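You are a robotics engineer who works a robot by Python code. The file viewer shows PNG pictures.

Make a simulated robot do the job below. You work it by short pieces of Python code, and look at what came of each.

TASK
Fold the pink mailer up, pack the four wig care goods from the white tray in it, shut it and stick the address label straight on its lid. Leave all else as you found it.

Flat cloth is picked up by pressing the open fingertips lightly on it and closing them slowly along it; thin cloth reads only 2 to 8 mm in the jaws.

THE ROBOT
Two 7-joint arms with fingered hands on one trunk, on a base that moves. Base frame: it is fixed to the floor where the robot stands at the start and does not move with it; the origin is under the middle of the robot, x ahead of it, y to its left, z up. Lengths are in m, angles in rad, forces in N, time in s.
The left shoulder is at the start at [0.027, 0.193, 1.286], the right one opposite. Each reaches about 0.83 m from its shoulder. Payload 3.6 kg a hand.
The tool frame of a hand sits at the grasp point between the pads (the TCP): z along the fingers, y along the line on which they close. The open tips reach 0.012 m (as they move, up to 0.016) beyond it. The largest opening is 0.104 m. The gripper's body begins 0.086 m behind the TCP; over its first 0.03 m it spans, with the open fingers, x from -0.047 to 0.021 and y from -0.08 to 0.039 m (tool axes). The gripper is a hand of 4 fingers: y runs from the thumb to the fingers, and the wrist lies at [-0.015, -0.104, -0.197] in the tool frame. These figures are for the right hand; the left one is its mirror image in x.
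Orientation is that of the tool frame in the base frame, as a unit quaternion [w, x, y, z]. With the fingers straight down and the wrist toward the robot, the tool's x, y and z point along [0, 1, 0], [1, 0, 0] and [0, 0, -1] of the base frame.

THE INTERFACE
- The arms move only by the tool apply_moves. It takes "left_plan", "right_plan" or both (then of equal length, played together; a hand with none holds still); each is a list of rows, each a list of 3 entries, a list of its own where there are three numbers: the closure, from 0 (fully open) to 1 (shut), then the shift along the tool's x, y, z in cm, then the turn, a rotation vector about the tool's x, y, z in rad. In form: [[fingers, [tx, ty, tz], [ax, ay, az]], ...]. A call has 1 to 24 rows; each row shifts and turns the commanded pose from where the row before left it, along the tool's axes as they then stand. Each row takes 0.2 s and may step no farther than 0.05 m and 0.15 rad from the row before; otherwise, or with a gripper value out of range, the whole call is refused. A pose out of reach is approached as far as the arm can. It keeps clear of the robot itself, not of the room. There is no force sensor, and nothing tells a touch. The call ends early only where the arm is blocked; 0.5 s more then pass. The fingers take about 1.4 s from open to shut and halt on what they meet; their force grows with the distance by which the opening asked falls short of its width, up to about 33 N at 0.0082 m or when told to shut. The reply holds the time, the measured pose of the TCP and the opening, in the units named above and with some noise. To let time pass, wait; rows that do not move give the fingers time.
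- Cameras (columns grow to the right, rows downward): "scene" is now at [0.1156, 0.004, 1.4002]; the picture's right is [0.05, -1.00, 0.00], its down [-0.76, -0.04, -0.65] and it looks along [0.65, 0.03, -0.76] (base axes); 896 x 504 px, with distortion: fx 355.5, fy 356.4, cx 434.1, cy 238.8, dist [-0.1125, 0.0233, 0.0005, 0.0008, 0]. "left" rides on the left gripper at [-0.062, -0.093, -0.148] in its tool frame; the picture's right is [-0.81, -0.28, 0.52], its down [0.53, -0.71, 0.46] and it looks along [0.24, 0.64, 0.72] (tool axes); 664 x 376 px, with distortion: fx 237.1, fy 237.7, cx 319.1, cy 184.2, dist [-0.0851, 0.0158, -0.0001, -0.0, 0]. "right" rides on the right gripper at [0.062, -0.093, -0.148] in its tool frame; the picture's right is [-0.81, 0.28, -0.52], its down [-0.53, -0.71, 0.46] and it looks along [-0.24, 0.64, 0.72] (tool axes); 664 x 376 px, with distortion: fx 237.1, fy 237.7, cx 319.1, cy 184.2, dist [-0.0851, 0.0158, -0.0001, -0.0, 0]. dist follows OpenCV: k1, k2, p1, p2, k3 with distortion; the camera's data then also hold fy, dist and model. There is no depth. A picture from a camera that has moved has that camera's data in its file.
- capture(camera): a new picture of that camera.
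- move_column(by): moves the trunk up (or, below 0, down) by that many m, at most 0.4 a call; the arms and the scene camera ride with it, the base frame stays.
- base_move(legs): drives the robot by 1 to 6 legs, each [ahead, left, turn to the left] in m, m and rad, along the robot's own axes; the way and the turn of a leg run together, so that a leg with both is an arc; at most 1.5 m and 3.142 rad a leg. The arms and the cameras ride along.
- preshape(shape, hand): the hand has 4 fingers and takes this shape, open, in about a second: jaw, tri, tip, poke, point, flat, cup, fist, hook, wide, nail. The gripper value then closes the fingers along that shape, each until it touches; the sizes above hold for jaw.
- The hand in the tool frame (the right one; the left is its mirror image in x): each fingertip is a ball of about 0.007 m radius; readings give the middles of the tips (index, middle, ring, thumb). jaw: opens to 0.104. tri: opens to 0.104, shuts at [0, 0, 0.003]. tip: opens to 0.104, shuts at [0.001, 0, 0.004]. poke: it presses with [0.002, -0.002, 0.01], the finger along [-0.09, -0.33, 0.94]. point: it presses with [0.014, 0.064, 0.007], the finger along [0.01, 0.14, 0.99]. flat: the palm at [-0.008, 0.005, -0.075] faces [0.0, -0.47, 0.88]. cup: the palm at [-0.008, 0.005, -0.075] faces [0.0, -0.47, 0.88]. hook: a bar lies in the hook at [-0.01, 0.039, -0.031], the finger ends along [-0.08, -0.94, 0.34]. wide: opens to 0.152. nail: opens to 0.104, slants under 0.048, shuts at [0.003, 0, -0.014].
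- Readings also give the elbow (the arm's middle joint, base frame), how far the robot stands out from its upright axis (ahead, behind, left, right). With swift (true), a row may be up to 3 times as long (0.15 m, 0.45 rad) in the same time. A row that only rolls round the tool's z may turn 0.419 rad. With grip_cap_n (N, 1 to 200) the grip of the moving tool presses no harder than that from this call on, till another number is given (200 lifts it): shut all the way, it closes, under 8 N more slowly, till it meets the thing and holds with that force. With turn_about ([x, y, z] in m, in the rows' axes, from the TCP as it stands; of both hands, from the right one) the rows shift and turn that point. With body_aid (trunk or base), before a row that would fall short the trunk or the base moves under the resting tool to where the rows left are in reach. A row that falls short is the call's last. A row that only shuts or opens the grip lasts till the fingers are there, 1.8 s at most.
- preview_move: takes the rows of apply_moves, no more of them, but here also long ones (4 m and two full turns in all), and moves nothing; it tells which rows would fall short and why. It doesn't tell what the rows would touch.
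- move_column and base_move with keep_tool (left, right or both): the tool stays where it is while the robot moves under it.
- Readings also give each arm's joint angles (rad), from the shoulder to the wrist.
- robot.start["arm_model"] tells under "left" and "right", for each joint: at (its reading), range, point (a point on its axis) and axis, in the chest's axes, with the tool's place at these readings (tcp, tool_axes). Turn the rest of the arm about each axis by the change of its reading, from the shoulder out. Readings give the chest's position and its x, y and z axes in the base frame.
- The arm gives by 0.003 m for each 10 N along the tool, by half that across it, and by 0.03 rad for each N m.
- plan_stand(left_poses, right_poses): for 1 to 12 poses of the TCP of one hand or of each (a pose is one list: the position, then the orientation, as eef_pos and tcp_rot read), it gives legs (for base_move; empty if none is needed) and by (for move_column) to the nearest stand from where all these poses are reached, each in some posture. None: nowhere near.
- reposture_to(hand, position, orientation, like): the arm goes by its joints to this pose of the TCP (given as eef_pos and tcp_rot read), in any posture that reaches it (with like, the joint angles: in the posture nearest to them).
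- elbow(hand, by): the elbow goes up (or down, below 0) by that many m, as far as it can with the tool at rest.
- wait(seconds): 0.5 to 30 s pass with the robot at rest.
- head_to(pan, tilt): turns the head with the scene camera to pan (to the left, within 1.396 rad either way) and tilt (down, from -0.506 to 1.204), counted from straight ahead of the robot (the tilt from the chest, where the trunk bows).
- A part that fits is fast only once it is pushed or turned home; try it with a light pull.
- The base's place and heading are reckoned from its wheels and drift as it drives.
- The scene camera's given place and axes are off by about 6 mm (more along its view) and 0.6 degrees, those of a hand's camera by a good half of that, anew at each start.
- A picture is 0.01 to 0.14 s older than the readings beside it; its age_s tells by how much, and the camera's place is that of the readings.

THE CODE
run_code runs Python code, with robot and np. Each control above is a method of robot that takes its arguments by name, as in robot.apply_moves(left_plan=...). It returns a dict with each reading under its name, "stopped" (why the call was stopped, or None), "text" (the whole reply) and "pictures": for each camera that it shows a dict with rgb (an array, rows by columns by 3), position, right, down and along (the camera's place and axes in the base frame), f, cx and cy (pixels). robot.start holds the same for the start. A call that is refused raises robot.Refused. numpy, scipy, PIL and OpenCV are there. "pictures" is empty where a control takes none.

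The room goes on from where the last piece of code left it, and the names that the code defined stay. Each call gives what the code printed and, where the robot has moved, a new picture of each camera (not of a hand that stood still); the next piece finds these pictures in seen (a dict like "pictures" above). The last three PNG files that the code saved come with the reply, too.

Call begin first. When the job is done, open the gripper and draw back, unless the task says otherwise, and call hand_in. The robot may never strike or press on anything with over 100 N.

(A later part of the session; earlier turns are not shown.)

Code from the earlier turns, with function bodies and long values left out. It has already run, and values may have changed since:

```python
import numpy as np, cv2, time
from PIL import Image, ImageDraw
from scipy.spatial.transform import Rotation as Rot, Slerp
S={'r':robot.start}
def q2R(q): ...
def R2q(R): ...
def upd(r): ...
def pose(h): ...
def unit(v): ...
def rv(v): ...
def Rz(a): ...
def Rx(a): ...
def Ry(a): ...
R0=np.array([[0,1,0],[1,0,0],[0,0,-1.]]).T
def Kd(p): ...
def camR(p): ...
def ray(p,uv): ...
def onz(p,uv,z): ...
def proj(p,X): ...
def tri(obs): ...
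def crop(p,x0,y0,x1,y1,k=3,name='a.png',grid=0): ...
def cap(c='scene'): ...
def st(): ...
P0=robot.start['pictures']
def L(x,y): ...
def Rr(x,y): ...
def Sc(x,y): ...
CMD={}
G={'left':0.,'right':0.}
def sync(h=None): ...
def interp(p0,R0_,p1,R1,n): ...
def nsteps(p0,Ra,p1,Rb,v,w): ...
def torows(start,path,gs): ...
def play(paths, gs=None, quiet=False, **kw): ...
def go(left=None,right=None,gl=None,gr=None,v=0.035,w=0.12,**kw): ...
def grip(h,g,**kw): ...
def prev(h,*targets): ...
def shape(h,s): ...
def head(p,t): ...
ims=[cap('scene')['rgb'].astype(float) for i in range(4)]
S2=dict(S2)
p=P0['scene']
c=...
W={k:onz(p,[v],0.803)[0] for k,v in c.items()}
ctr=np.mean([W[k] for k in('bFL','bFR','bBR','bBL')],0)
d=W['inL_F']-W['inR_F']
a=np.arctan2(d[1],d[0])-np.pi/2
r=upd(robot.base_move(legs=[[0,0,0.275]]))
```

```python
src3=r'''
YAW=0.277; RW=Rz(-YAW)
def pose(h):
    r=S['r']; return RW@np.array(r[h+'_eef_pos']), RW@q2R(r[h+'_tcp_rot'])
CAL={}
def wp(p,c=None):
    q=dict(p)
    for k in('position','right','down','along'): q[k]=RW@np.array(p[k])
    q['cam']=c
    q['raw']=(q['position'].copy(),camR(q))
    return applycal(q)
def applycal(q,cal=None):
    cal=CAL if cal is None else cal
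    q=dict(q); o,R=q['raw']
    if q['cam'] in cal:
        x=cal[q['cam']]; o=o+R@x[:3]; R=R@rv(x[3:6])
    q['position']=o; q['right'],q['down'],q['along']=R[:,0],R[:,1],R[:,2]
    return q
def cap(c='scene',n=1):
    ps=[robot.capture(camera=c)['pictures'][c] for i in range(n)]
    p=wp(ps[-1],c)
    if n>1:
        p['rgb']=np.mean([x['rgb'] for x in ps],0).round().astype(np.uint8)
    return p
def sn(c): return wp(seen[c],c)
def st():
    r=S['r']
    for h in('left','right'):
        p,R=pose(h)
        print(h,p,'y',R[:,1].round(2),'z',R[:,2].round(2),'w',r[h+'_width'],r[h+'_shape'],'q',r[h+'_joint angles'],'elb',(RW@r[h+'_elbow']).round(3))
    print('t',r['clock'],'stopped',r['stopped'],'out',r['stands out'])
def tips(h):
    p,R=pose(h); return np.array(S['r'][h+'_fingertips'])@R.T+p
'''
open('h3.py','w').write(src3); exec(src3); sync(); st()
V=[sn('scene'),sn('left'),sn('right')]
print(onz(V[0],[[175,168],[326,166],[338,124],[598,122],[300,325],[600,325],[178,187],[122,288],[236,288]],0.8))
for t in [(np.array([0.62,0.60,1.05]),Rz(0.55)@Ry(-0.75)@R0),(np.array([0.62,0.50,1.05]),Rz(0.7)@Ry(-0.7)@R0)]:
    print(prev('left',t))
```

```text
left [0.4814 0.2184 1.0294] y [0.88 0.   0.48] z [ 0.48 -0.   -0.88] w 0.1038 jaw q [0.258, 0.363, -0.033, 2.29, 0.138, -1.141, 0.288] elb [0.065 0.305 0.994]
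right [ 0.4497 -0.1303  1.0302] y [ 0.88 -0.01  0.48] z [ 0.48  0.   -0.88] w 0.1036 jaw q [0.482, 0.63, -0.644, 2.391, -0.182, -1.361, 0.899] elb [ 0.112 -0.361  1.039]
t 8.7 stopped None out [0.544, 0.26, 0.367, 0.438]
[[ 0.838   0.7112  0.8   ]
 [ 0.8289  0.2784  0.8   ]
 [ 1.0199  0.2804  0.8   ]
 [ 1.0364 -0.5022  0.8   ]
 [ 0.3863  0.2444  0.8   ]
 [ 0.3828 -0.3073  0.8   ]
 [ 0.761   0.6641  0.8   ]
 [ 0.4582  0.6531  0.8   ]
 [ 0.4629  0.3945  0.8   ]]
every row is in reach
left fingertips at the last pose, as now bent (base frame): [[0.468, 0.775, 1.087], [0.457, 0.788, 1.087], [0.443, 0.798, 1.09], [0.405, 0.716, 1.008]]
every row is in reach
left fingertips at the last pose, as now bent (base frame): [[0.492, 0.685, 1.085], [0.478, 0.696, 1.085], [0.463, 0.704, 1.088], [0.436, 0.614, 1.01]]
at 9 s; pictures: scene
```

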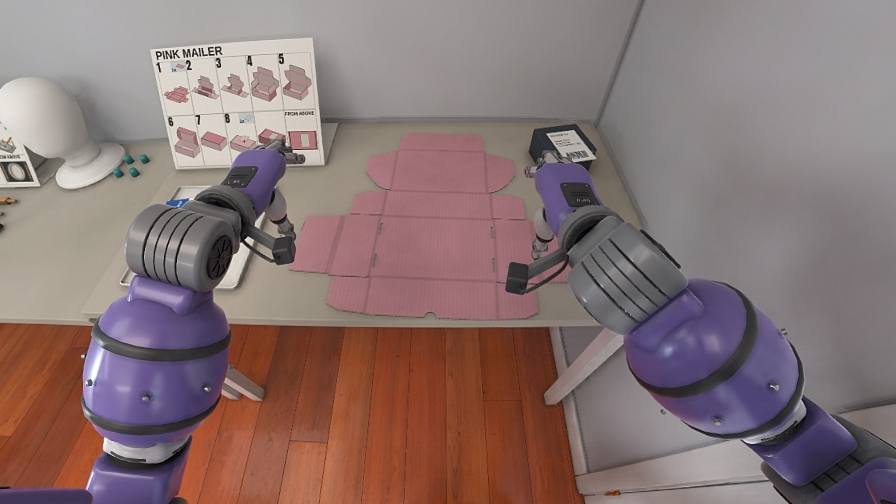

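```python
t=(np.array([0.68,0.64,1.04]),Rz(0.62)@Ry(-0.55)@R0)
print(prev('left',t))
go(left=t)
p=cap('left',3); V.append(p)
crop(p,280,0,664,330,4,'a.png')
```

```text
left hand would fall short: row 1 (row 1: the arm is stretched; short by 0.013 m and 0.017 rad; the last pose is in reach with the trunk moved by -0.15 m; with body_aid the robot looks for a place from which the rows are in reach)
left fingertips at the last pose, as now bent (base frame): [[0.517, 0.837, 1.067], [0.505, 0.849, 1.067], [0.491, 0.859, 1.071], [0.45, 0.763, 1.007]]
left at [0.6743 0.6286 1.0385] err mm [ -5.7 -11.4  -1.5] rot [-0.001 -0.004 -0.027] w 0.1038
at 12 s; pictures: scene, left, a.png
```

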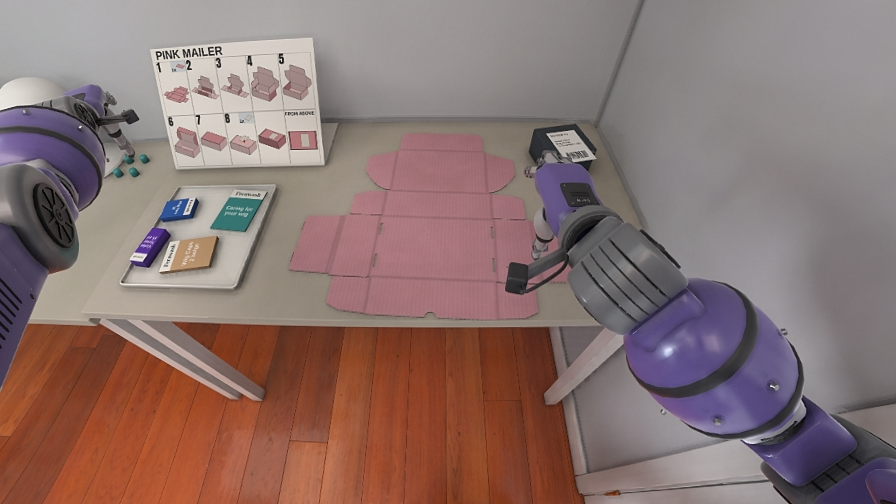

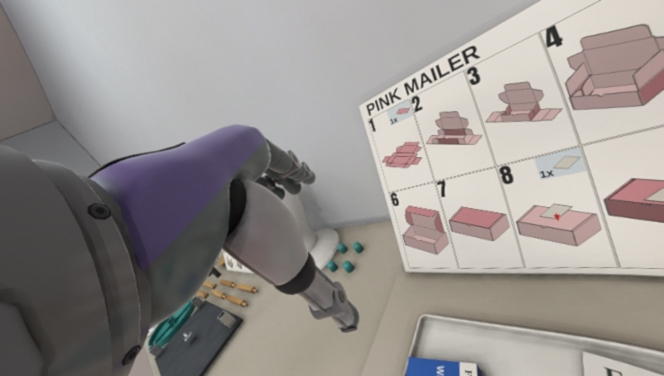

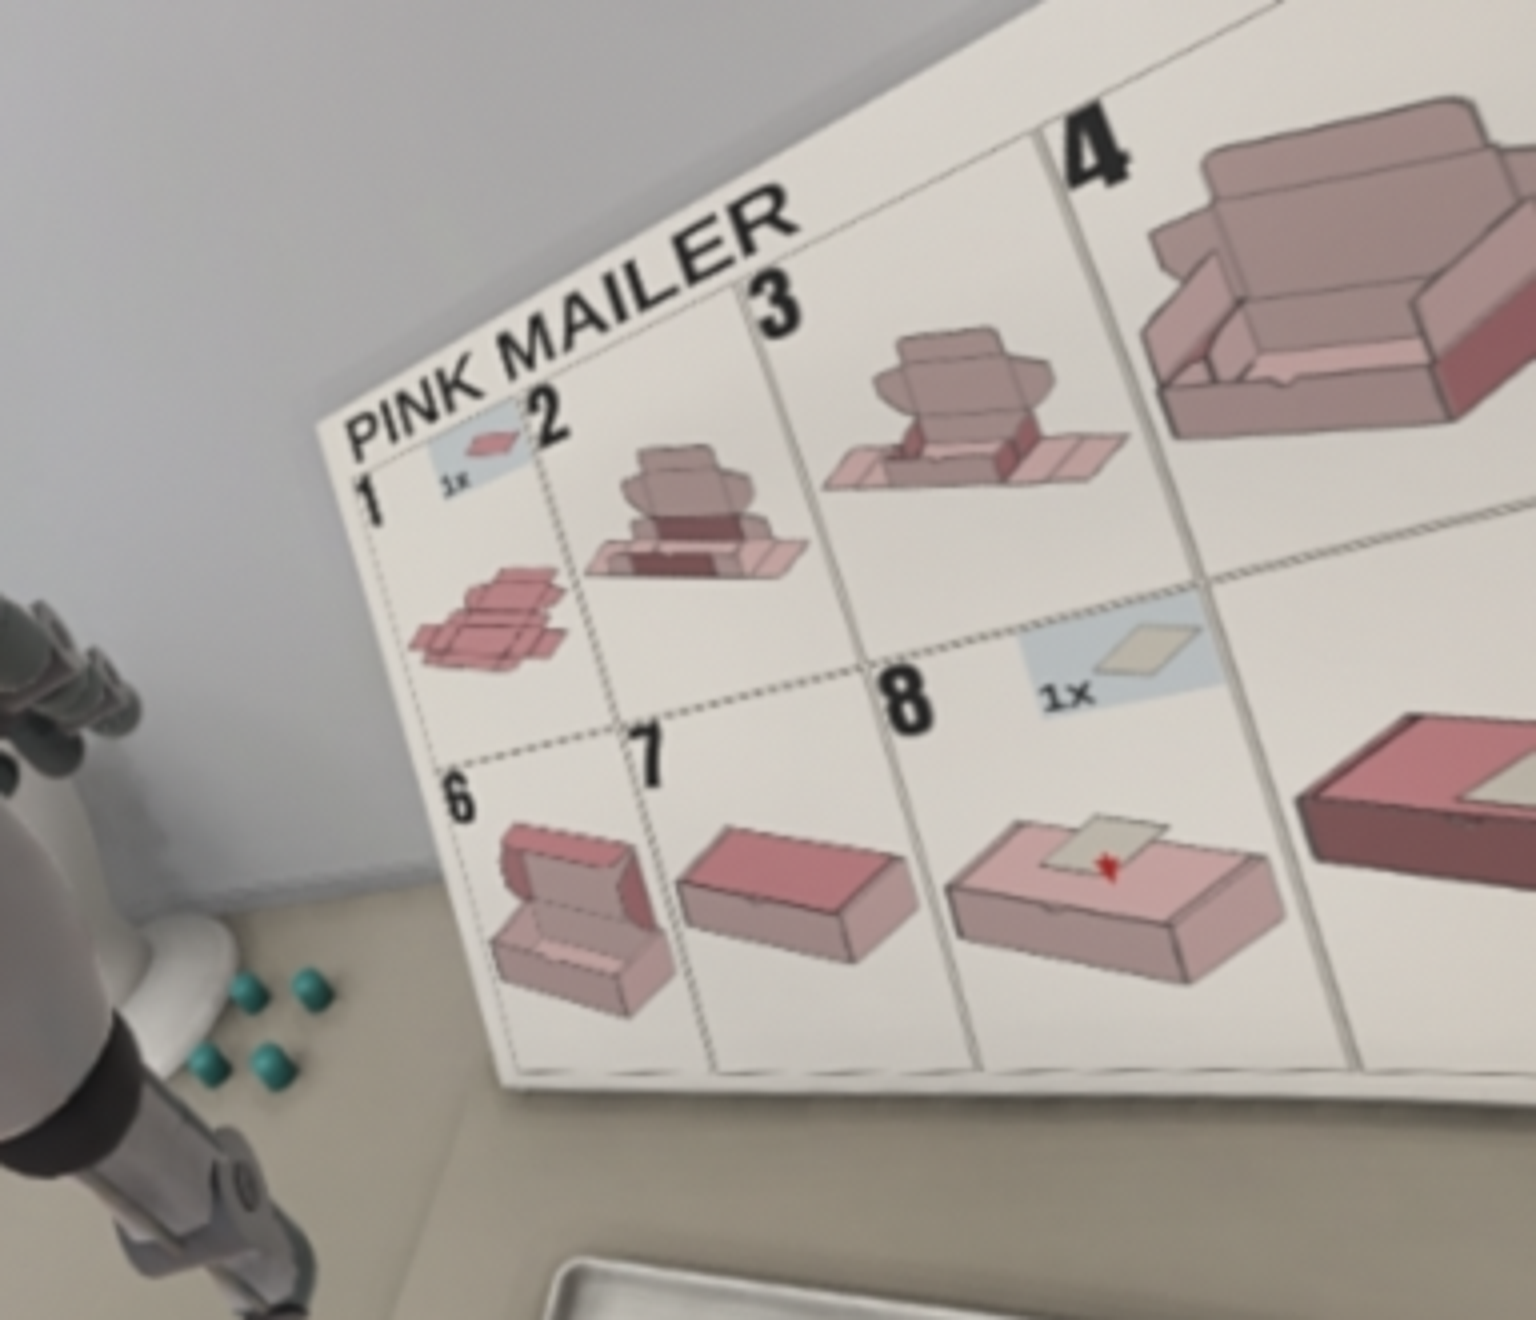

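```python
V.append(cap('scene',2))
go(left=([0.66,0.46,1.04],Rz(0.55)@Ry(-0.55)@R0)); sync('left')
p=cap('left',3); V.append(p); crop(p,280,0,664,330,4,'a.png')
go(left=([0.56,0.55,0.99],Rz(0.3)@Ry(0.0)@R0)); sync('left')
p=cap('left',3); V.append(p); crop(p,280,0,664,376,3,'b.png')
```

```text
left at [0.6505 0.4446 1.039 ] err mm [ -9.5 -15.4  -1. ] rot [ 0.     0.    -0.021] w 0.1038
left at [0.5619 0.5514 0.9903] err mm [1.9 1.4 0.3] rot [-0.004  0.004  0.001] w 0.1038
at 15 s; pictures: scene, left, a.png, b.png
```

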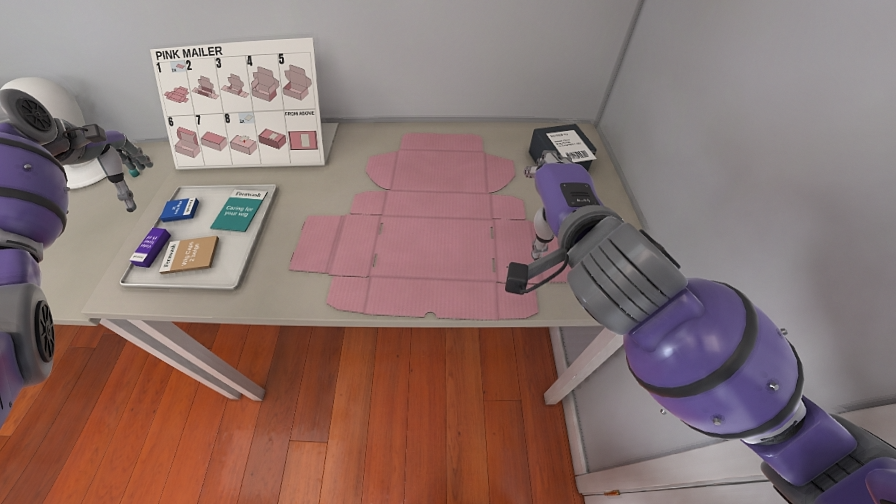

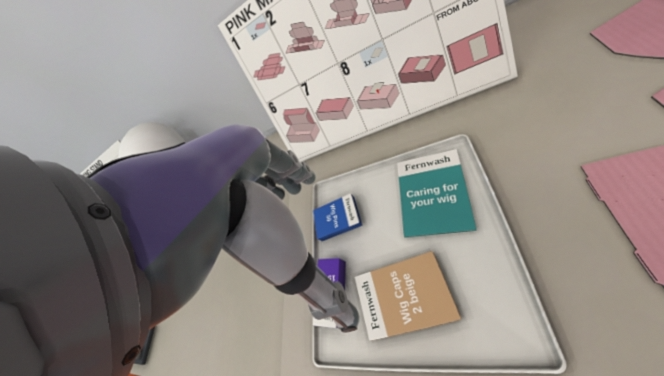

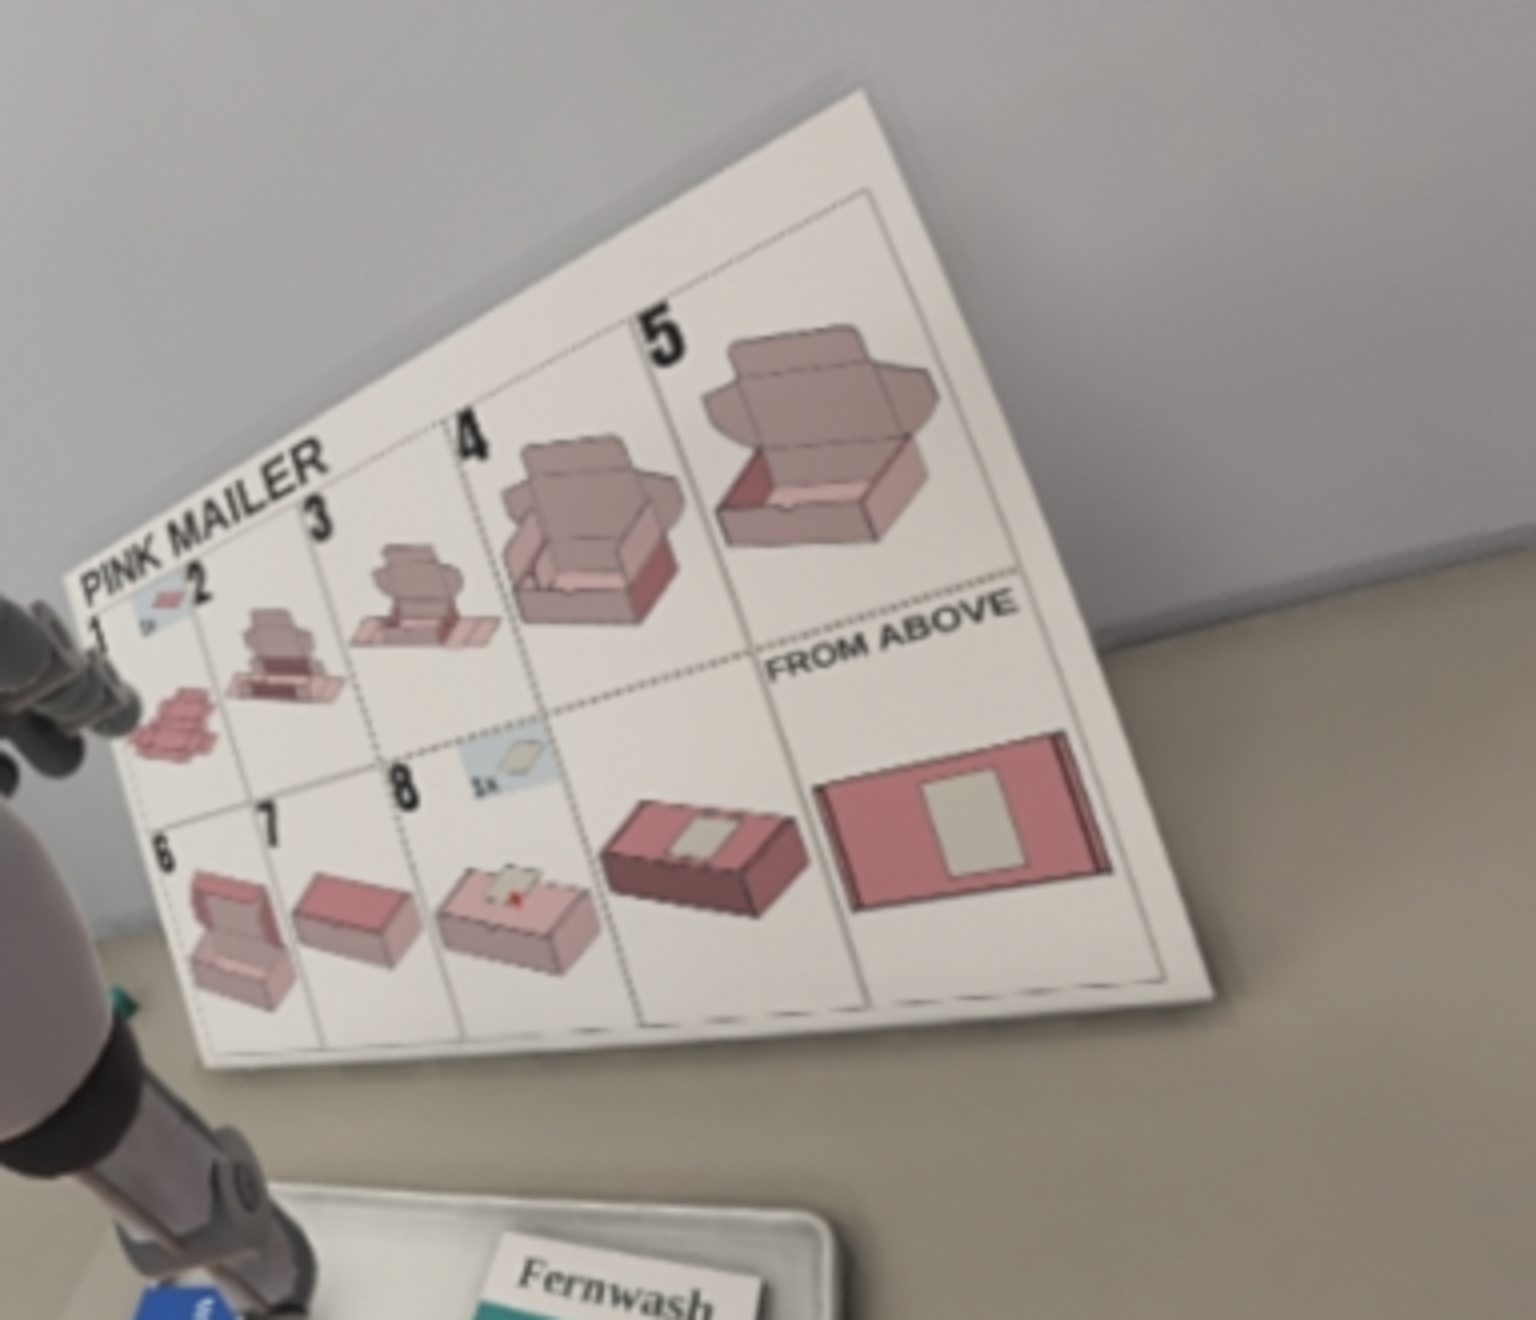

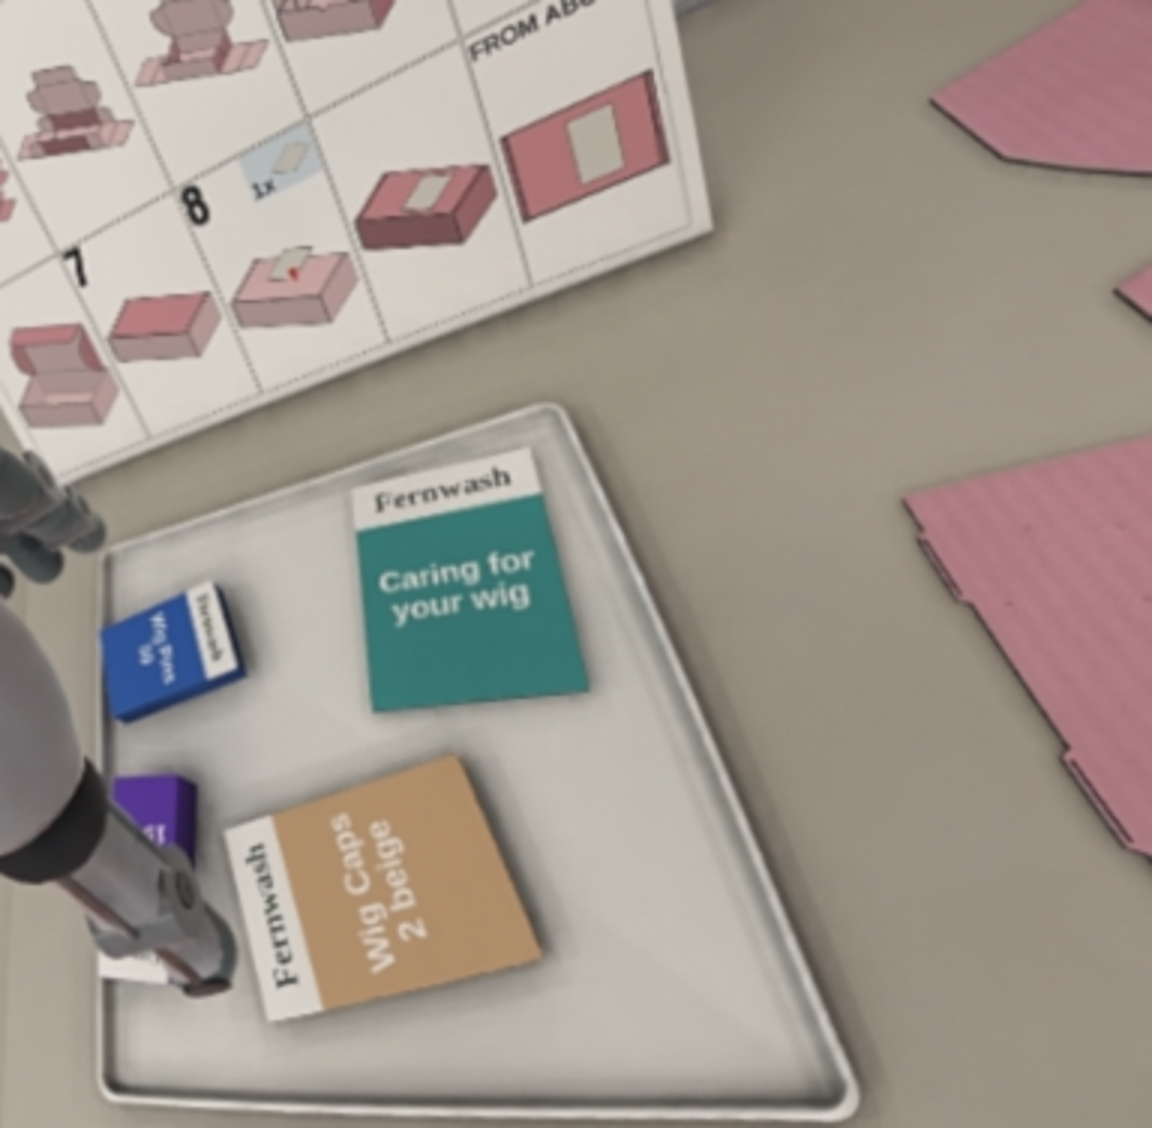

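```python
VB=[]
VB.append(cap('scene',2))
poses=[(([0.55,0.30,1.00],Rz(0.0)@Ry(-0.1)@R0),([0.50,-0.20,1.02],Rz(0.0)@Ry(-0.1)@R0)),
(([0.52,0.20,0.95],Rz(-0.5)@Ry(-0.2)@R0),([0.52,-0.22,0.95],Rz(0.5)@Ry(-0.2)@R0)),
(([0.60,0.16,0.97],Rz(0.0)@Ry(0.1)@R0),([0.60,-0.16,0.97],Rz(0.0)@Ry(0.1)@R0)),
(([0.66,0.20,1.0],Rz(-0.9)@Ry(0.0)@R0),([0.66,-0.16,1.0],Rz(0.6)@Ry(-0.1)@R0)),]
for l,r_ in poses:
    print(prev('left',(np.array(l[0]),l[1]))[:150]); print(prev('right',(np.array(r_[0]),r_[1]))[:150])
```

```text
every row is in reach
left fingertips at the last pose, as now bent (base frame): [[0.503, 0.449, 1.002], [0.499, 0.466, 1.001], [0.495, 0.482, 1.006]
every row is in reach
right fingertips at the last pose, as now bent (base frame): [[0.589, -0.034, 1.022], [0.595, -0.05, 1.021], [0.599, -0.067, 1.0
every row is in reach
left fingertips at the last pose, as now bent (base frame): [[0.498, 0.316, 0.958], [0.503, 0.333, 0.957], [0.507, 0.349, 0.961]
every row is in reach
right fingertips at the last pose, as now bent (base frame): [[0.596, -0.025, 0.958], [0.609, -0.036, 0.957], [0.62, -0.049, 0.9
every row is in reach
left fingertips at the last pose, as now bent (base frame): [[0.588, 0.328, 0.96], [0.585, 0.345, 0.959], [0.581, 0.361, 0.963],
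every row is in reach
right fingertips at the last pose, as now bent (base frame): [[0.674, 0.032, 0.961], [0.679, 0.015, 0.96], [0.684, -0.001, 0.964
every row is in reach
left fingertips at the last pose, as now bent (base frame): [[0.622, 0.334, 0.996], [0.633, 0.347, 0.995], [0.643, 0.36, 0.999],
every row is in reach
right fingertips at the last pose, as now bent (base frame): [[0.71, 0.075, 1.002], [0.724, 0.065, 1.001], [0.737, 0.054, 1.005]
at 15 s; pictures: scene
```

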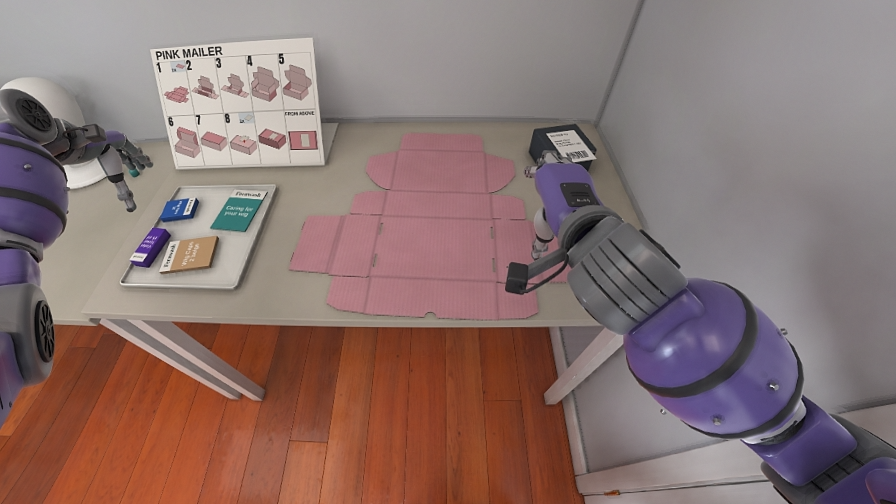

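```python
src4=r'''
WALL=-0.487
def base_y(): 
    b=S['r']['robot x, y, heading']; return (RW@np.array([b[0],b[1],0]))[1]
def wallgap(): return base_y()-S['r']['stands out'][3]-WALL
def play(paths,gs=None,quiet=False,chunk=24,**kw):
    gs=gs or {}
    n=len(next(iter(paths.values())))
    gg={h:(list(gs[h]) if hasattr(gs.get(h),'__len__') else [gs[h] if gs.get(h) is not None else G[h]]*n) for h in paths}
    for i in range(0,n,chunk):
        a={h+'_plan':torows(CMD[h],paths[h][i:i+chunk],gg[h][i:i+chunk]) for h in paths}
        g0=wallgap()
        r=upd(robot.apply_moves(**a,**kw))
        for h in paths:
            CMD[h]=paths[h][i:i+chunk][-1]; G[h]=gg[h][i:i+chunk][-1]
        head_=r['text'].split('clock:')[0].strip()
        if r['stopped'] or 'short' in r['text']:
            print('STOPPED',r['stopped'],'|',[l for l in r['text'].split('\n') if 'short' in l]); 
            for h in paths: sync(h); print(h,CMD[h][0])
            return False
        if head_: print('MSG',head_)
        if wallgap()<0.025 and wallgap()<g0-0.002 and i+chunk<n:
            print('WALL guard',wallgap()); return False
    for h in paths:
        p,R=pose(h); e=p-CMD[h][0]; ea=Rot.from_matrix(R@CMD[h][1].T).as_rotvec()
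        if not quiet or np.linalg.norm(e)>.004: print(h,'at',p,'err mm',(e*1000).round(1),'rot',ea.round(3),'w',r[h+'_width'])
    if wallgap()<0.04: print('wallgap',round(wallgap(),3))
    return True
'''
open('h4.py','w').write(src4); exec(src4)
for l,r_ in poses[:3]:
    ok=go(left=l,right=r_,chunk=3); print(wallgap(),RW@S['r']['right_elbow'])
    if not ok: break
    VB+= [cap('left',2),cap('right',2),cap('scene',2)]
```

```text
left at [0.5473 0.3014 1.0008] err mm [-2.7  1.4  0.8] rot [ 0.003 -0.     0.   ] w 0.1038
right at [ 0.4993 -0.2     1.0184] err mm [-0.7  0.  -1.6] rot [ 0.003 -0.     0.002] w 0.1036
wallgap 0.031
0.03126701866090814 [ 0.1719 -0.38    1.0794]
STOPPED stopped in row 3 (right hand): the arm was blocked; the commanded pose is now the measured one | []
left [0.5377 0.2674 0.9842]
right [ 0.5061 -0.2059  0.9956]
0.015267018660908183 [ 0.1543 -0.3954  1.0851]
at 19 s; pictures: scene, right, left
```

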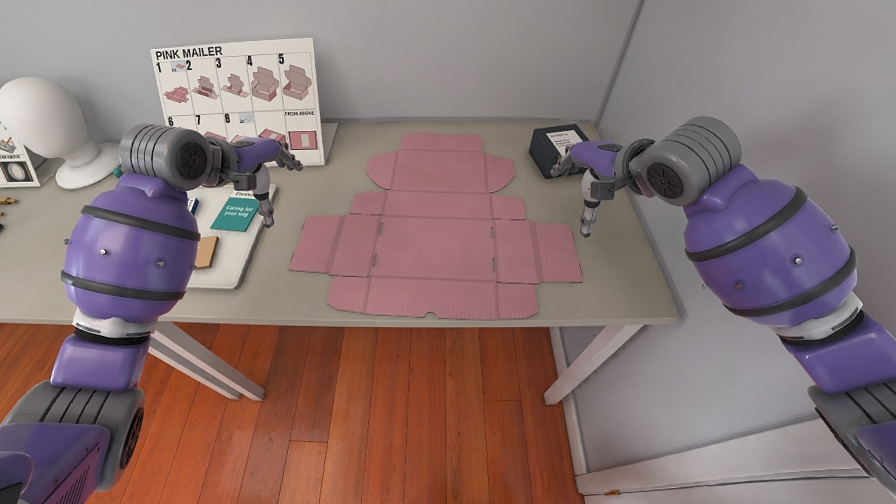

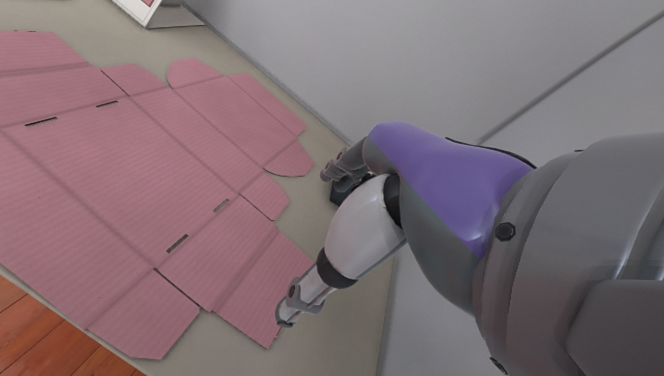

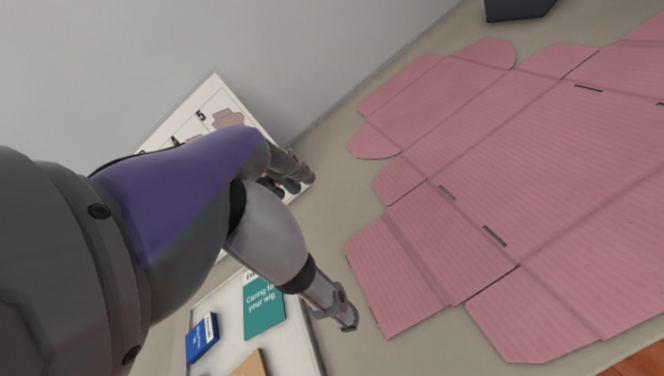

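```python
print(S['r']['stands out'])
WALL=-0.465
r=upd(robot.base_move(legs=[[0,0.14,0]])); sync(); st(); print(r['robot x, y, heading'],base_y(),wallgap())
```

```text
[0.612, 0.26, 0.421, 0.474]
left [0.5385 0.4026 0.9846] y [ 0.98 -0.17  0.14] z [ 0.13 -0.02 -0.99] w 0.1038 jaw q [0.607, 0.545, -0.11, 1.806, 0.581, -1.293, 0.07] elb [0.155 0.485 1.047]
right [ 0.5065 -0.0691  0.9959] y [0.98 0.17 0.13] z [ 0.13  0.03 -0.99] w 0.1037 jaw q [0.693, 0.75, -0.466, 1.997, 0.574, -1.265, 0.492] elb [ 0.155 -0.259  1.084]
t 21.6 stopped None out [0.612, 0.26, 0.422, 0.474]
[-0.0351, 0.1297, 0.274] 0.13435469987928547 0.12535469987928555
at 22 s; pictures: scene, right, left
```

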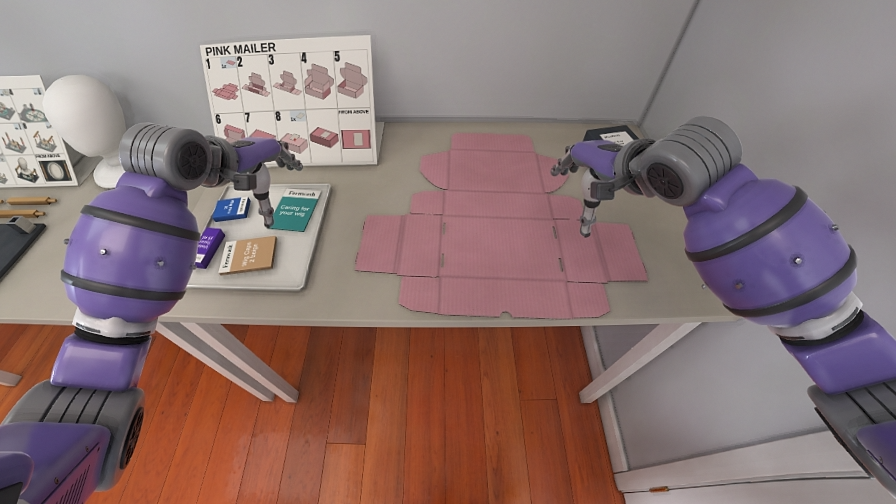

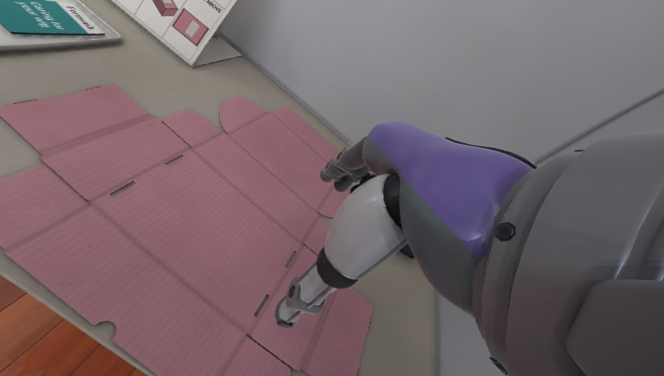

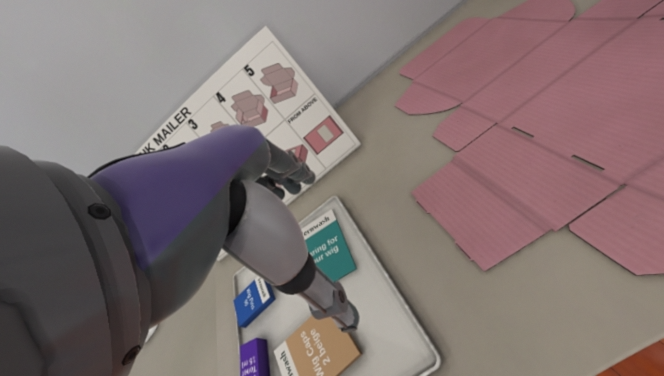

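```python
VC=[cap('scene',2),cap('left',2),cap('right',2)]
poses=[(([0.55,0.24,1.00],Rz(-0.1)@Ry(-0.1)@R0),([0.54,-0.17,1.02],Rz(0.0)@Ry(-0.1)@R0)),
(([0.52,0.18,0.93],Rz(-0.5)@Ry(-0.2)@R0),([0.56,-0.18,0.93],Rz(0.1)@Ry(-0.3)@R0)),
(([0.66,0.22,0.95],Rz(0.2)@Ry(0.0)@R0),([0.66,-0.12,0.95],Rz(-0.3)@Ry(0.0)@R0)),
(([0.66,0.24,1.0],Rz(-0.8)@Ry(0.0)@R0),([0.60,-0.08,1.0],Rz(0.4)@Ry(-0.1)@R0)),]
for i,(l,r_) in enumerate(poses):
    ok=go(left=l,right=r_,chunk=2,quiet=True); print(wallgap(),RW@S['r']['right_elbow'])
    if not ok: break
    VC+= [cap('left',2),cap('right',2),head(*[(-0.3,0.9),(0.2,0.8),(-0.15,1.1),(-0.15,0.85)][i])]
```

```text
0.10454707591513884 [ 0.1561 -0.2811  1.1131]
0.11654707591513885 [ 0.1214 -0.2713  1.0804]
0.24547823502150962 [ 0.274  -0.1468  1.1163]
0.17645088789721214 [ 0.2237 -0.2106  1.0999]
at 41 s; pictures: scene, right, left
```

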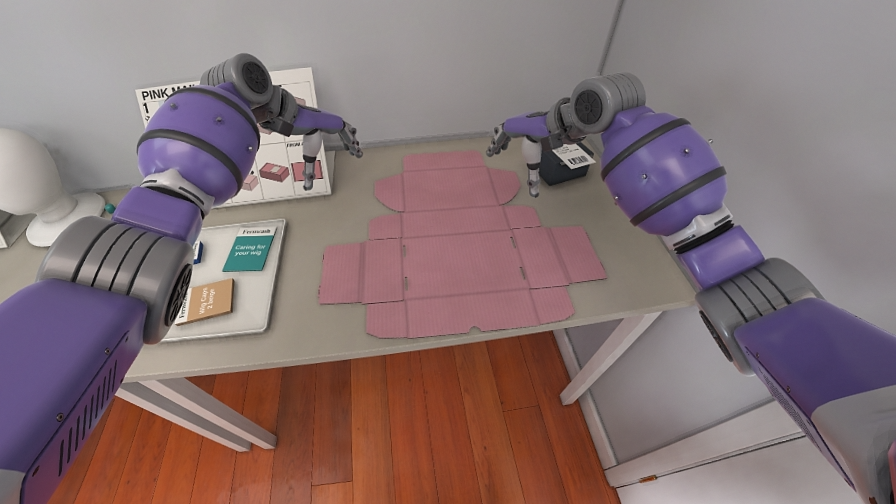

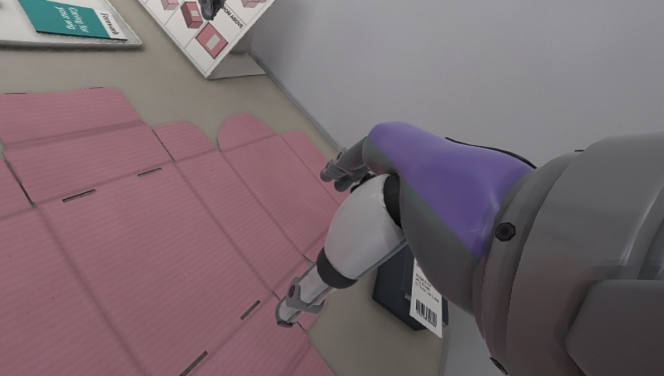

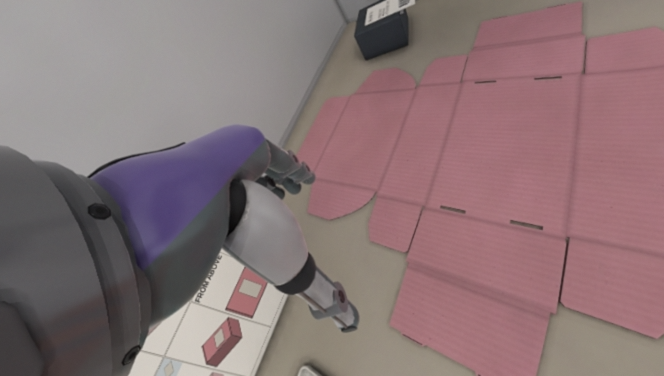

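```python
src5=r'''
def ortho(p,z,x0=0.33,x1=1.0,y0=-0.42,y1=0.35,res=0.001):
    xs=np.arange(x1,x0,-res); ys=np.arange(y1,y0,-res)
    X,Y=np.meshgrid(xs,ys,indexing='ij'); Pw=np.stack([X,Y,np.full_like(X,z)],-1).reshape(-1,3)
    c=(Pw-p['position'])@camR(p); zz=np.maximum(c[:,2],1e-3); a=c[:,0]/zz; b=c[:,1]/zz; r2=a*a+b*b
    k1,k2,p1,p2,_=p['dist']; f=1+k1*r2+k2*r2*r2
    u=p['f']*(a*f+2*p1*a*b+p2*(r2+2*a*a))+p['cx']; v=p['fy']*(b*f+p1*(r2+2*b*b)+2*p2*a*b)+p['cy']
    bad=(c[:,2]<0.01)|(r2>4.5); u[bad]=-100
    return cv2.remap(p['rgb'],u.reshape(X.shape).astype(np.float32),v.reshape(X.shape).astype(np.float32),cv2.INTER_CUBIC)
def pink(im):
    f=im.astype(np.float32); return (f[...,0]-f[...,1])/(f.sum(-1)+30)
'''
open('h5.py','w').write(src5); exec(src5)
from scipy.optimize import least_squares
ZB=0.803
def feat(im):
    k=pink(im); return np.clip((k-0.035)/0.06,0,1)
def match(views,ZB,search=20):
    ref=feat(ortho(views[-1],ZB))
    obs=[]
    for vi,p in enumerate(views):
        o=ortho(p,ZB); f=feat(o)
        for li,(cx,cy) in enumerate(LM):
            h=14
            T=ref[cy-h:cy+h+1,cx-h:cx+h+1]; W_=f[cy-h-search:cy+h+1+search,cx-h-search:cx+h+1+search]
            m=cv2.matchTemplate(W_,T,cv2.TM_CCOEFF_NORMED); _,mx,_,(i,j)=cv2.minMaxLoc(m)
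            if mx<0.8 or i in(0,2*search) or j in (0,2*search): continue
            di=(m[j,i+1]-m[j,i-1])/(2*(2*m[j,i]-m[j,i+1]-m[j,i-1])); dj=(m[j+1,i]-m[j-1,i])/(2*(2*m[j,i]-m[j+1,i]-m[j-1,i]))
            x=cx+i+di-search; y=cy+j+dj-search
            if (o[int(y)-h:int(y)+h,int(x)-h:int(x)+h].max(-1)<20).any(): continue
            obs.append((vi,li,proj(p,[1.0-y*.001,0.35-x*.001,ZB])[0]))
    return obs
o=ortho(VC[-1],ZB); f=feat(o)
cs=cv2.goodFeaturesToTrack(cv2.GaussianBlur(f,(0,0),1.5),60,0.05,15,blockSize=9).reshape(-1,2).astype(int)
LM=[c for c in cs if 40<c[0]<730 and 40<c[1]<605 and cv2.dilate((f>0.9).astype(np.uint8),np.ones((15,15)))[c[1],c[0]]]
im=o.copy()
for c in LM: cv2.circle(im,tuple(int(x) for x in c),5,(0,255,0),1)
Image.fromarray(im).save('a.png')
def ba(views,obs,cal0):
    n=len(LM)
    def unpack(x): return {c:x[6*i:6*i+6] for i,c in enumerate(('scene','left','right'))},x[18],x[19:].reshape(-1,2)
    vi=np.array([o[0] for o in obs]); li=np.array([o[1] for o in obs]); uv=np.array([o[2] for o in obs])
    def res(x):
        cal,z,L_=unpack(x); out=np.zeros_like(uv)
        for k,p in enumerate(views):
            m=vi==k
            if m.any(): out[m]=proj(applycal(p,cal),np.c_[L_[li[m]],np.full(m.sum(),z)])-uv[m]
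        pri=np.concatenate([cal[c]/np.array([s]*3+[a]*3) for c,s,a in(('scene',.006,.01),('left',.003,.006),('right',.003,.006))])
        return np.r_[out.ravel(),pri*0.7,(L_-L0).ravel()*5]
    L0=np.array([[1.0-c[1]*.001,0.35-c[0]*.001] for c in LM])
    s=least_squares(res,np.r_[np.zeros(18),ZB,L0.ravel()],loss='soft_l1',f_scale=0.7,x_scale=0.01)
    e=s.fun[:2*len(obs)].reshape(-1,2)
    print('median err',np.median(np.linalg.norm(e,axis=1)),[ (views[k]['cam'][0],int((vi==k).sum()),round(float(np.median(np.linalg.norm(e[vi==k],axis=1))),2)) for k in range(len(views)) if (vi==k).any()])
    return unpack(s.x)
obs=match(VC,ZB); cal,z,L_=ba(VC,obs,None); print(cal,z)
```

```text
median err 0.33183505770232247 [('s', 29, 0.2), ('l', 12, 0.38), ('r', 16, 0.54), ('l', 12, 0.39), ('r', 12, 0.47), ('s', 29, 0.18), ('l', 11, 0.86), ('r', 6, 0.83), ('s', 27, 0.24), ('l', 8, 0.58), ('r', 4, 1.0), ('s', 28, 0.31), ('l', 9, 0.54), ('r', 13, 0.69), ('s', 30, 0.24)]
{'scene': array([-0.0052,  0.0008,  0.0061, -0.0084, -0.0112,  0.0007]), 'left': array([ 0.0035, -0.0005,  0.0039,  0.002 , -0.0017, -0.0086]), 'right': array([ 0.0012, -0.0005,  0.0007, -0.0033,  0.0017,  0.0031])} 0.7995236464925004
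at 41 s; pictures: a.png
```

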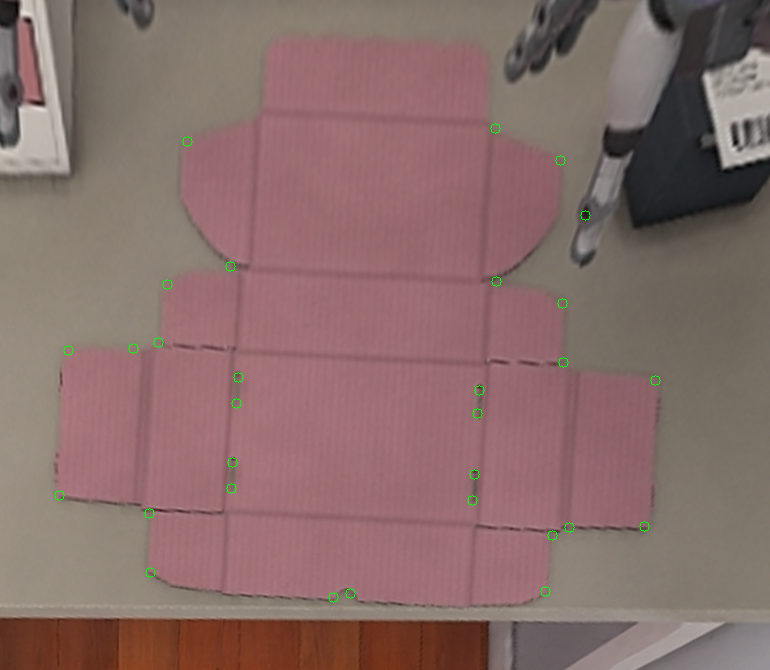

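```python
CAL.update(cal); VC=[applycal(p) for p in VC]; ZB=z
f=feat(ortho(VC[-1],ZB))
cs=cv2.goodFeaturesToTrack(cv2.GaussianBlur(f,(0,0),1.5),60,0.05,15,blockSize=9).reshape(-1,2).astype(int)
LM=[c for c in cs if 30<c[0]<730 and 30<c[1]<630 and cv2.dilate((f>0.9).astype(np.uint8),np.ones((15,15)))[c[1],c[0]]]
obs=match(VC,ZB,6); cal,z,L_=ba(VC,obs,None); print(cal,z)
CAL.update(cal); VC=[applycal(p) for p in VC]; ZB=z
def showortho(p,z,x0,x1,y0,y1,res=0.0005,name='a.png',g=0.02):
    o=p if isinstance(p,np.ndarray) else ortho(p,z,x0,x1,y0,y1,res)
    im=Image.fromarray(o); d=ImageDraw.Draw(im)
    for x in np.arange(np.ceil(x0/g)*g,x1,g):
        v=(x1-x)/res; d.line([(0,v),(10,v)],fill=(255,255,0)); d.text((12,v-5),'%.2f'%x,fill=(255,255,0))
    for y in np.arange(np.ceil(y0/g)*g,y1,g):
        u=(y1-y)/res; d.line([(u,0),(u,10)],fill=(255,255,0)); d.text((u-12,12),'%.2f'%y,fill=(255,255,0))
    im.save(name)
os_=[ortho(p,ZB,0.36,1.0,-0.35,0.31,0.0005) for p in VC if p['cam']=='scene']
showortho(np.median(os_,0).astype(np.uint8),ZB,0.36,1.0,-0.35,0.31)
```

```text
median err 0.3766371232997105 [('s', 27, 0.19), ('l', 14, 0.58), ('r', 18, 0.37), ('l', 19, 0.41), ('r', 18, 0.56), ('s', 29, 0.18), ('l', 20, 0.54), ('r', 12, 0.61), ('s', 25, 0.18), ('l', 8, 0.48), ('r', 9, 0.62), ('s', 29, 0.24), ('l', 20, 0.45), ('r', 14, 0.6), ('s', 31, 0.22)]
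{'scene': array([-0.0052,  0.0017,  0.0066, -0.0076, -0.0114,  0.0001]), 'left': array([ 0.004 , -0.0012,  0.0045,  0.    , -0.0012, -0.0059]), 'right': array([ 0.0009, -0.0008,  0.001 , -0.0025,  0.0017,  0.0012])} 0.7993236649592681
at 41 s; pictures: a.png
```

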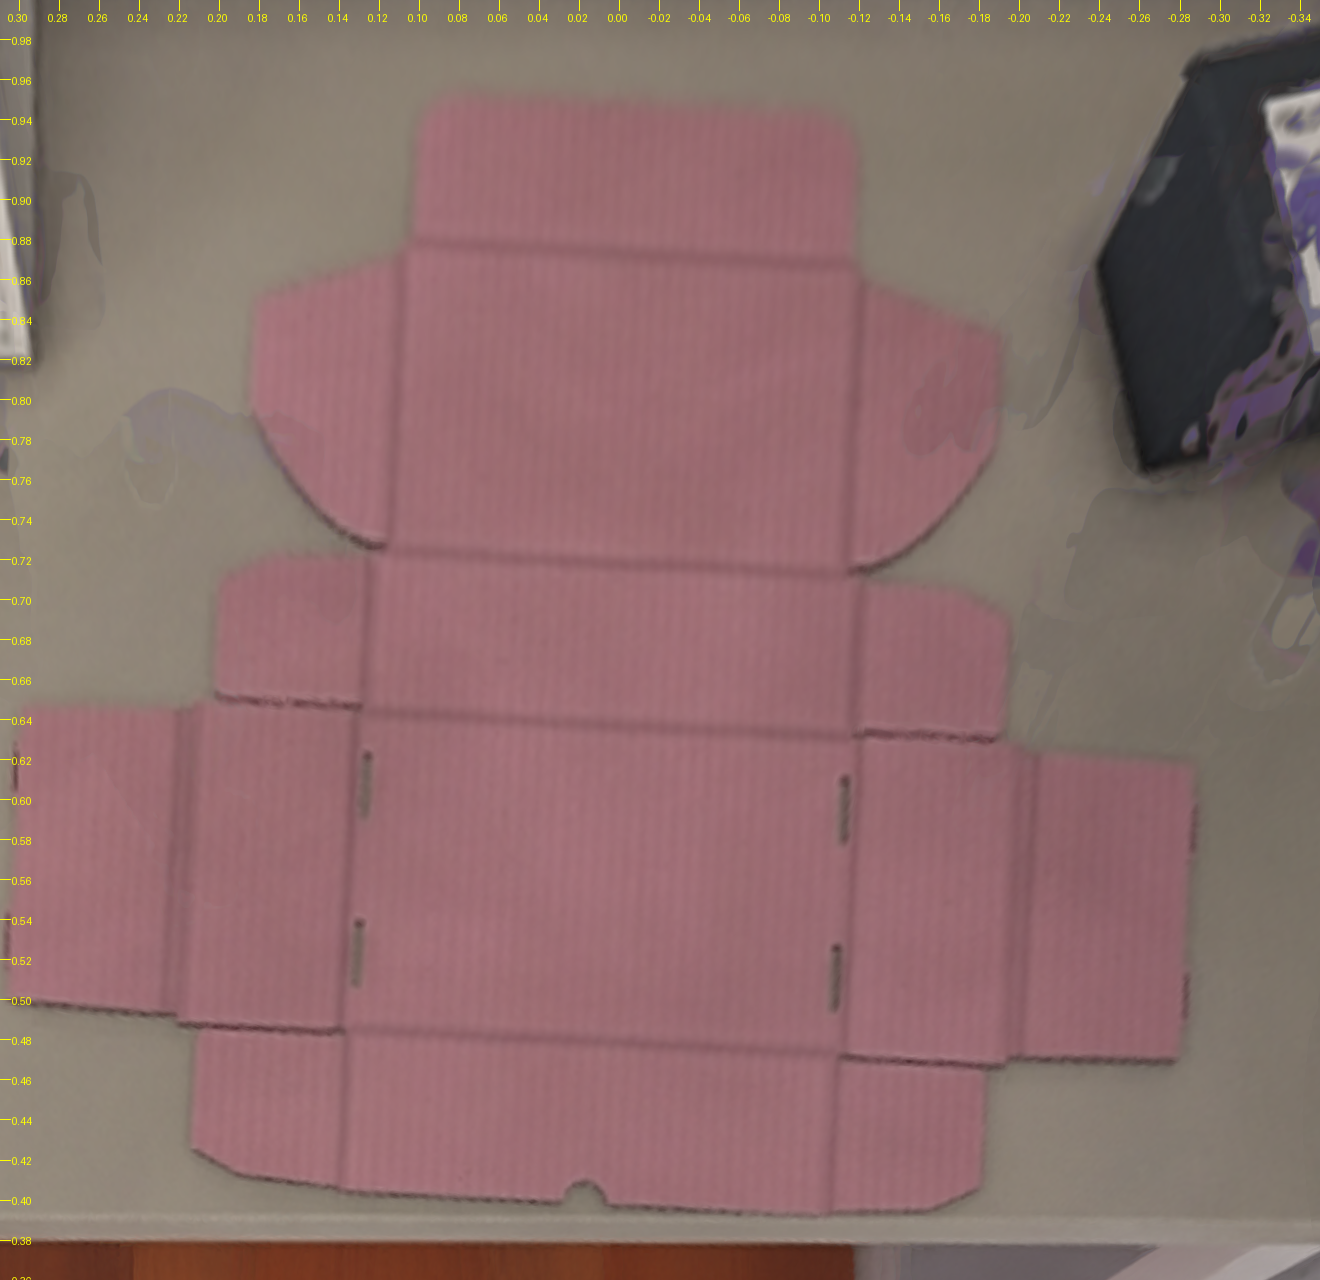

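```python
Rl=Rz(-0.7)@Ry(-0.55)@R0
tl=(np.array([0.68,0.17,0.95]),Rl); tr=(np.array([0.55,-0.06,0.93]),R0)
print(prev('left',tl)[:100],prev('right',tr)[:100])
print(tl[0]+Rl@[-0.062,-0.093,-0.148], Rl@[0.24,0.64,0.72])
go(left=tl,right=tr,chunk=4)
ims=[]
HS={}
for sh,g in(('jaw',0),('jaw',1),('nail',0),('nail',0.6),('nail',1),('poke',0),('point',0),('flat',0)):
    if S['r']['right_shape']!=sh: shape('right',sh)
    if g: grip('right',g,quiet=True)
    p=cap('left',2); HS[(sh,g)]=(p,pose('right'),S['r']['right_fingertips'])
    print(sh,g,S['r']['right_width'],S['r']['right_fingertips'])
    ims.append(cv2.resize(p['rgb'][0:300,370:664],None,fx=1.5,fy=1.5,interpolation=cv2.INTER_CUBIC))
Image.fromarray(np.vstack([np.hstack(ims[:4]),np.hstack(ims[4:])])).save('a.png')
```

```text
every row is in reach
left fingertips at the last pose, as now bent (base frame): [[0.652, 0.323, 0. every row is in reach
right fingertips at the last pose, as now bent (base frame): [[0.599, 0.114, 0
[0.5203 0.2235 1.0276] [ 0.8598 -0.4104 -0.2793]
left at [0.6798 0.17   0.9499] err mm [-0.2 -0.  -0.1] rot [ 0.003 -0.004  0.003] w 0.1039
right at [ 0.5513 -0.0608  0.9311] err mm [ 1.3 -0.8  1.1] rot [ 0.001 -0.004 -0.   ] w 0.1037
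jaw 0 0.1037 [[0.0057, 0.058, 0.0031], [-0.0109, 0.059, 0.0036], [-0.0283, 0.0585, -0.0004], [-0.0002, -0.0592, 0.002]]
jaw 1 0.0 [[0.0055, 0.0028, 0.0035], [-0.0109, 0.0025, 0.0029], [-0.0269, 0.0042, -0.0003], [0.0, -0.0053, 0.0018]]
nail 0 0.0943 [[0.0022, 0.0557, 0.0026], [-0.0083, -0.0044, -0.0467], [-0.0252, -0.0093, -0.0523], [-0.0006, -0.0562, 0.0034]]
nail 0.6 0.0412 [[0.0012, 0.028, -0.0138], [-0.0083, -0.0044, -0.0467], [-0.0247, -0.0058, -0.0548], [0.0008, -0.0296, -0.015]]
nail 1 0.0002 [[0.0034, 0.0044, -0.0135], [-0.0083, -0.0044, -0.0467], [-0.0247, -0.0058, -0.0548], [0.0016, -0.008, -0.0149]]
poke 0 0.0002 [[0.0015, 0.005, 0.0051], [-0.0096, -0.0033, -0.0418], [-0.0248, -0.0078, -0.0514], [0.0105, 0.0, -0.0387]]
point 0 0.0002 [[0.0141, 0.0645, -0.0001], [-0.0095, -0.0084, -0.052], [-0.0251, -0.0095, -0.0584], [0.0191, 0.033, -0.0276]]
flat 0 0.0959 [[0.0118, 0.0935, -0.0213], [-0.0116, 0.1019, -0.0149], [-0.032, 0.0894, -0.015], [0.0434, 0.0566, -0.047]]
at 57 s; pictures: scene, right, left, a.png
```

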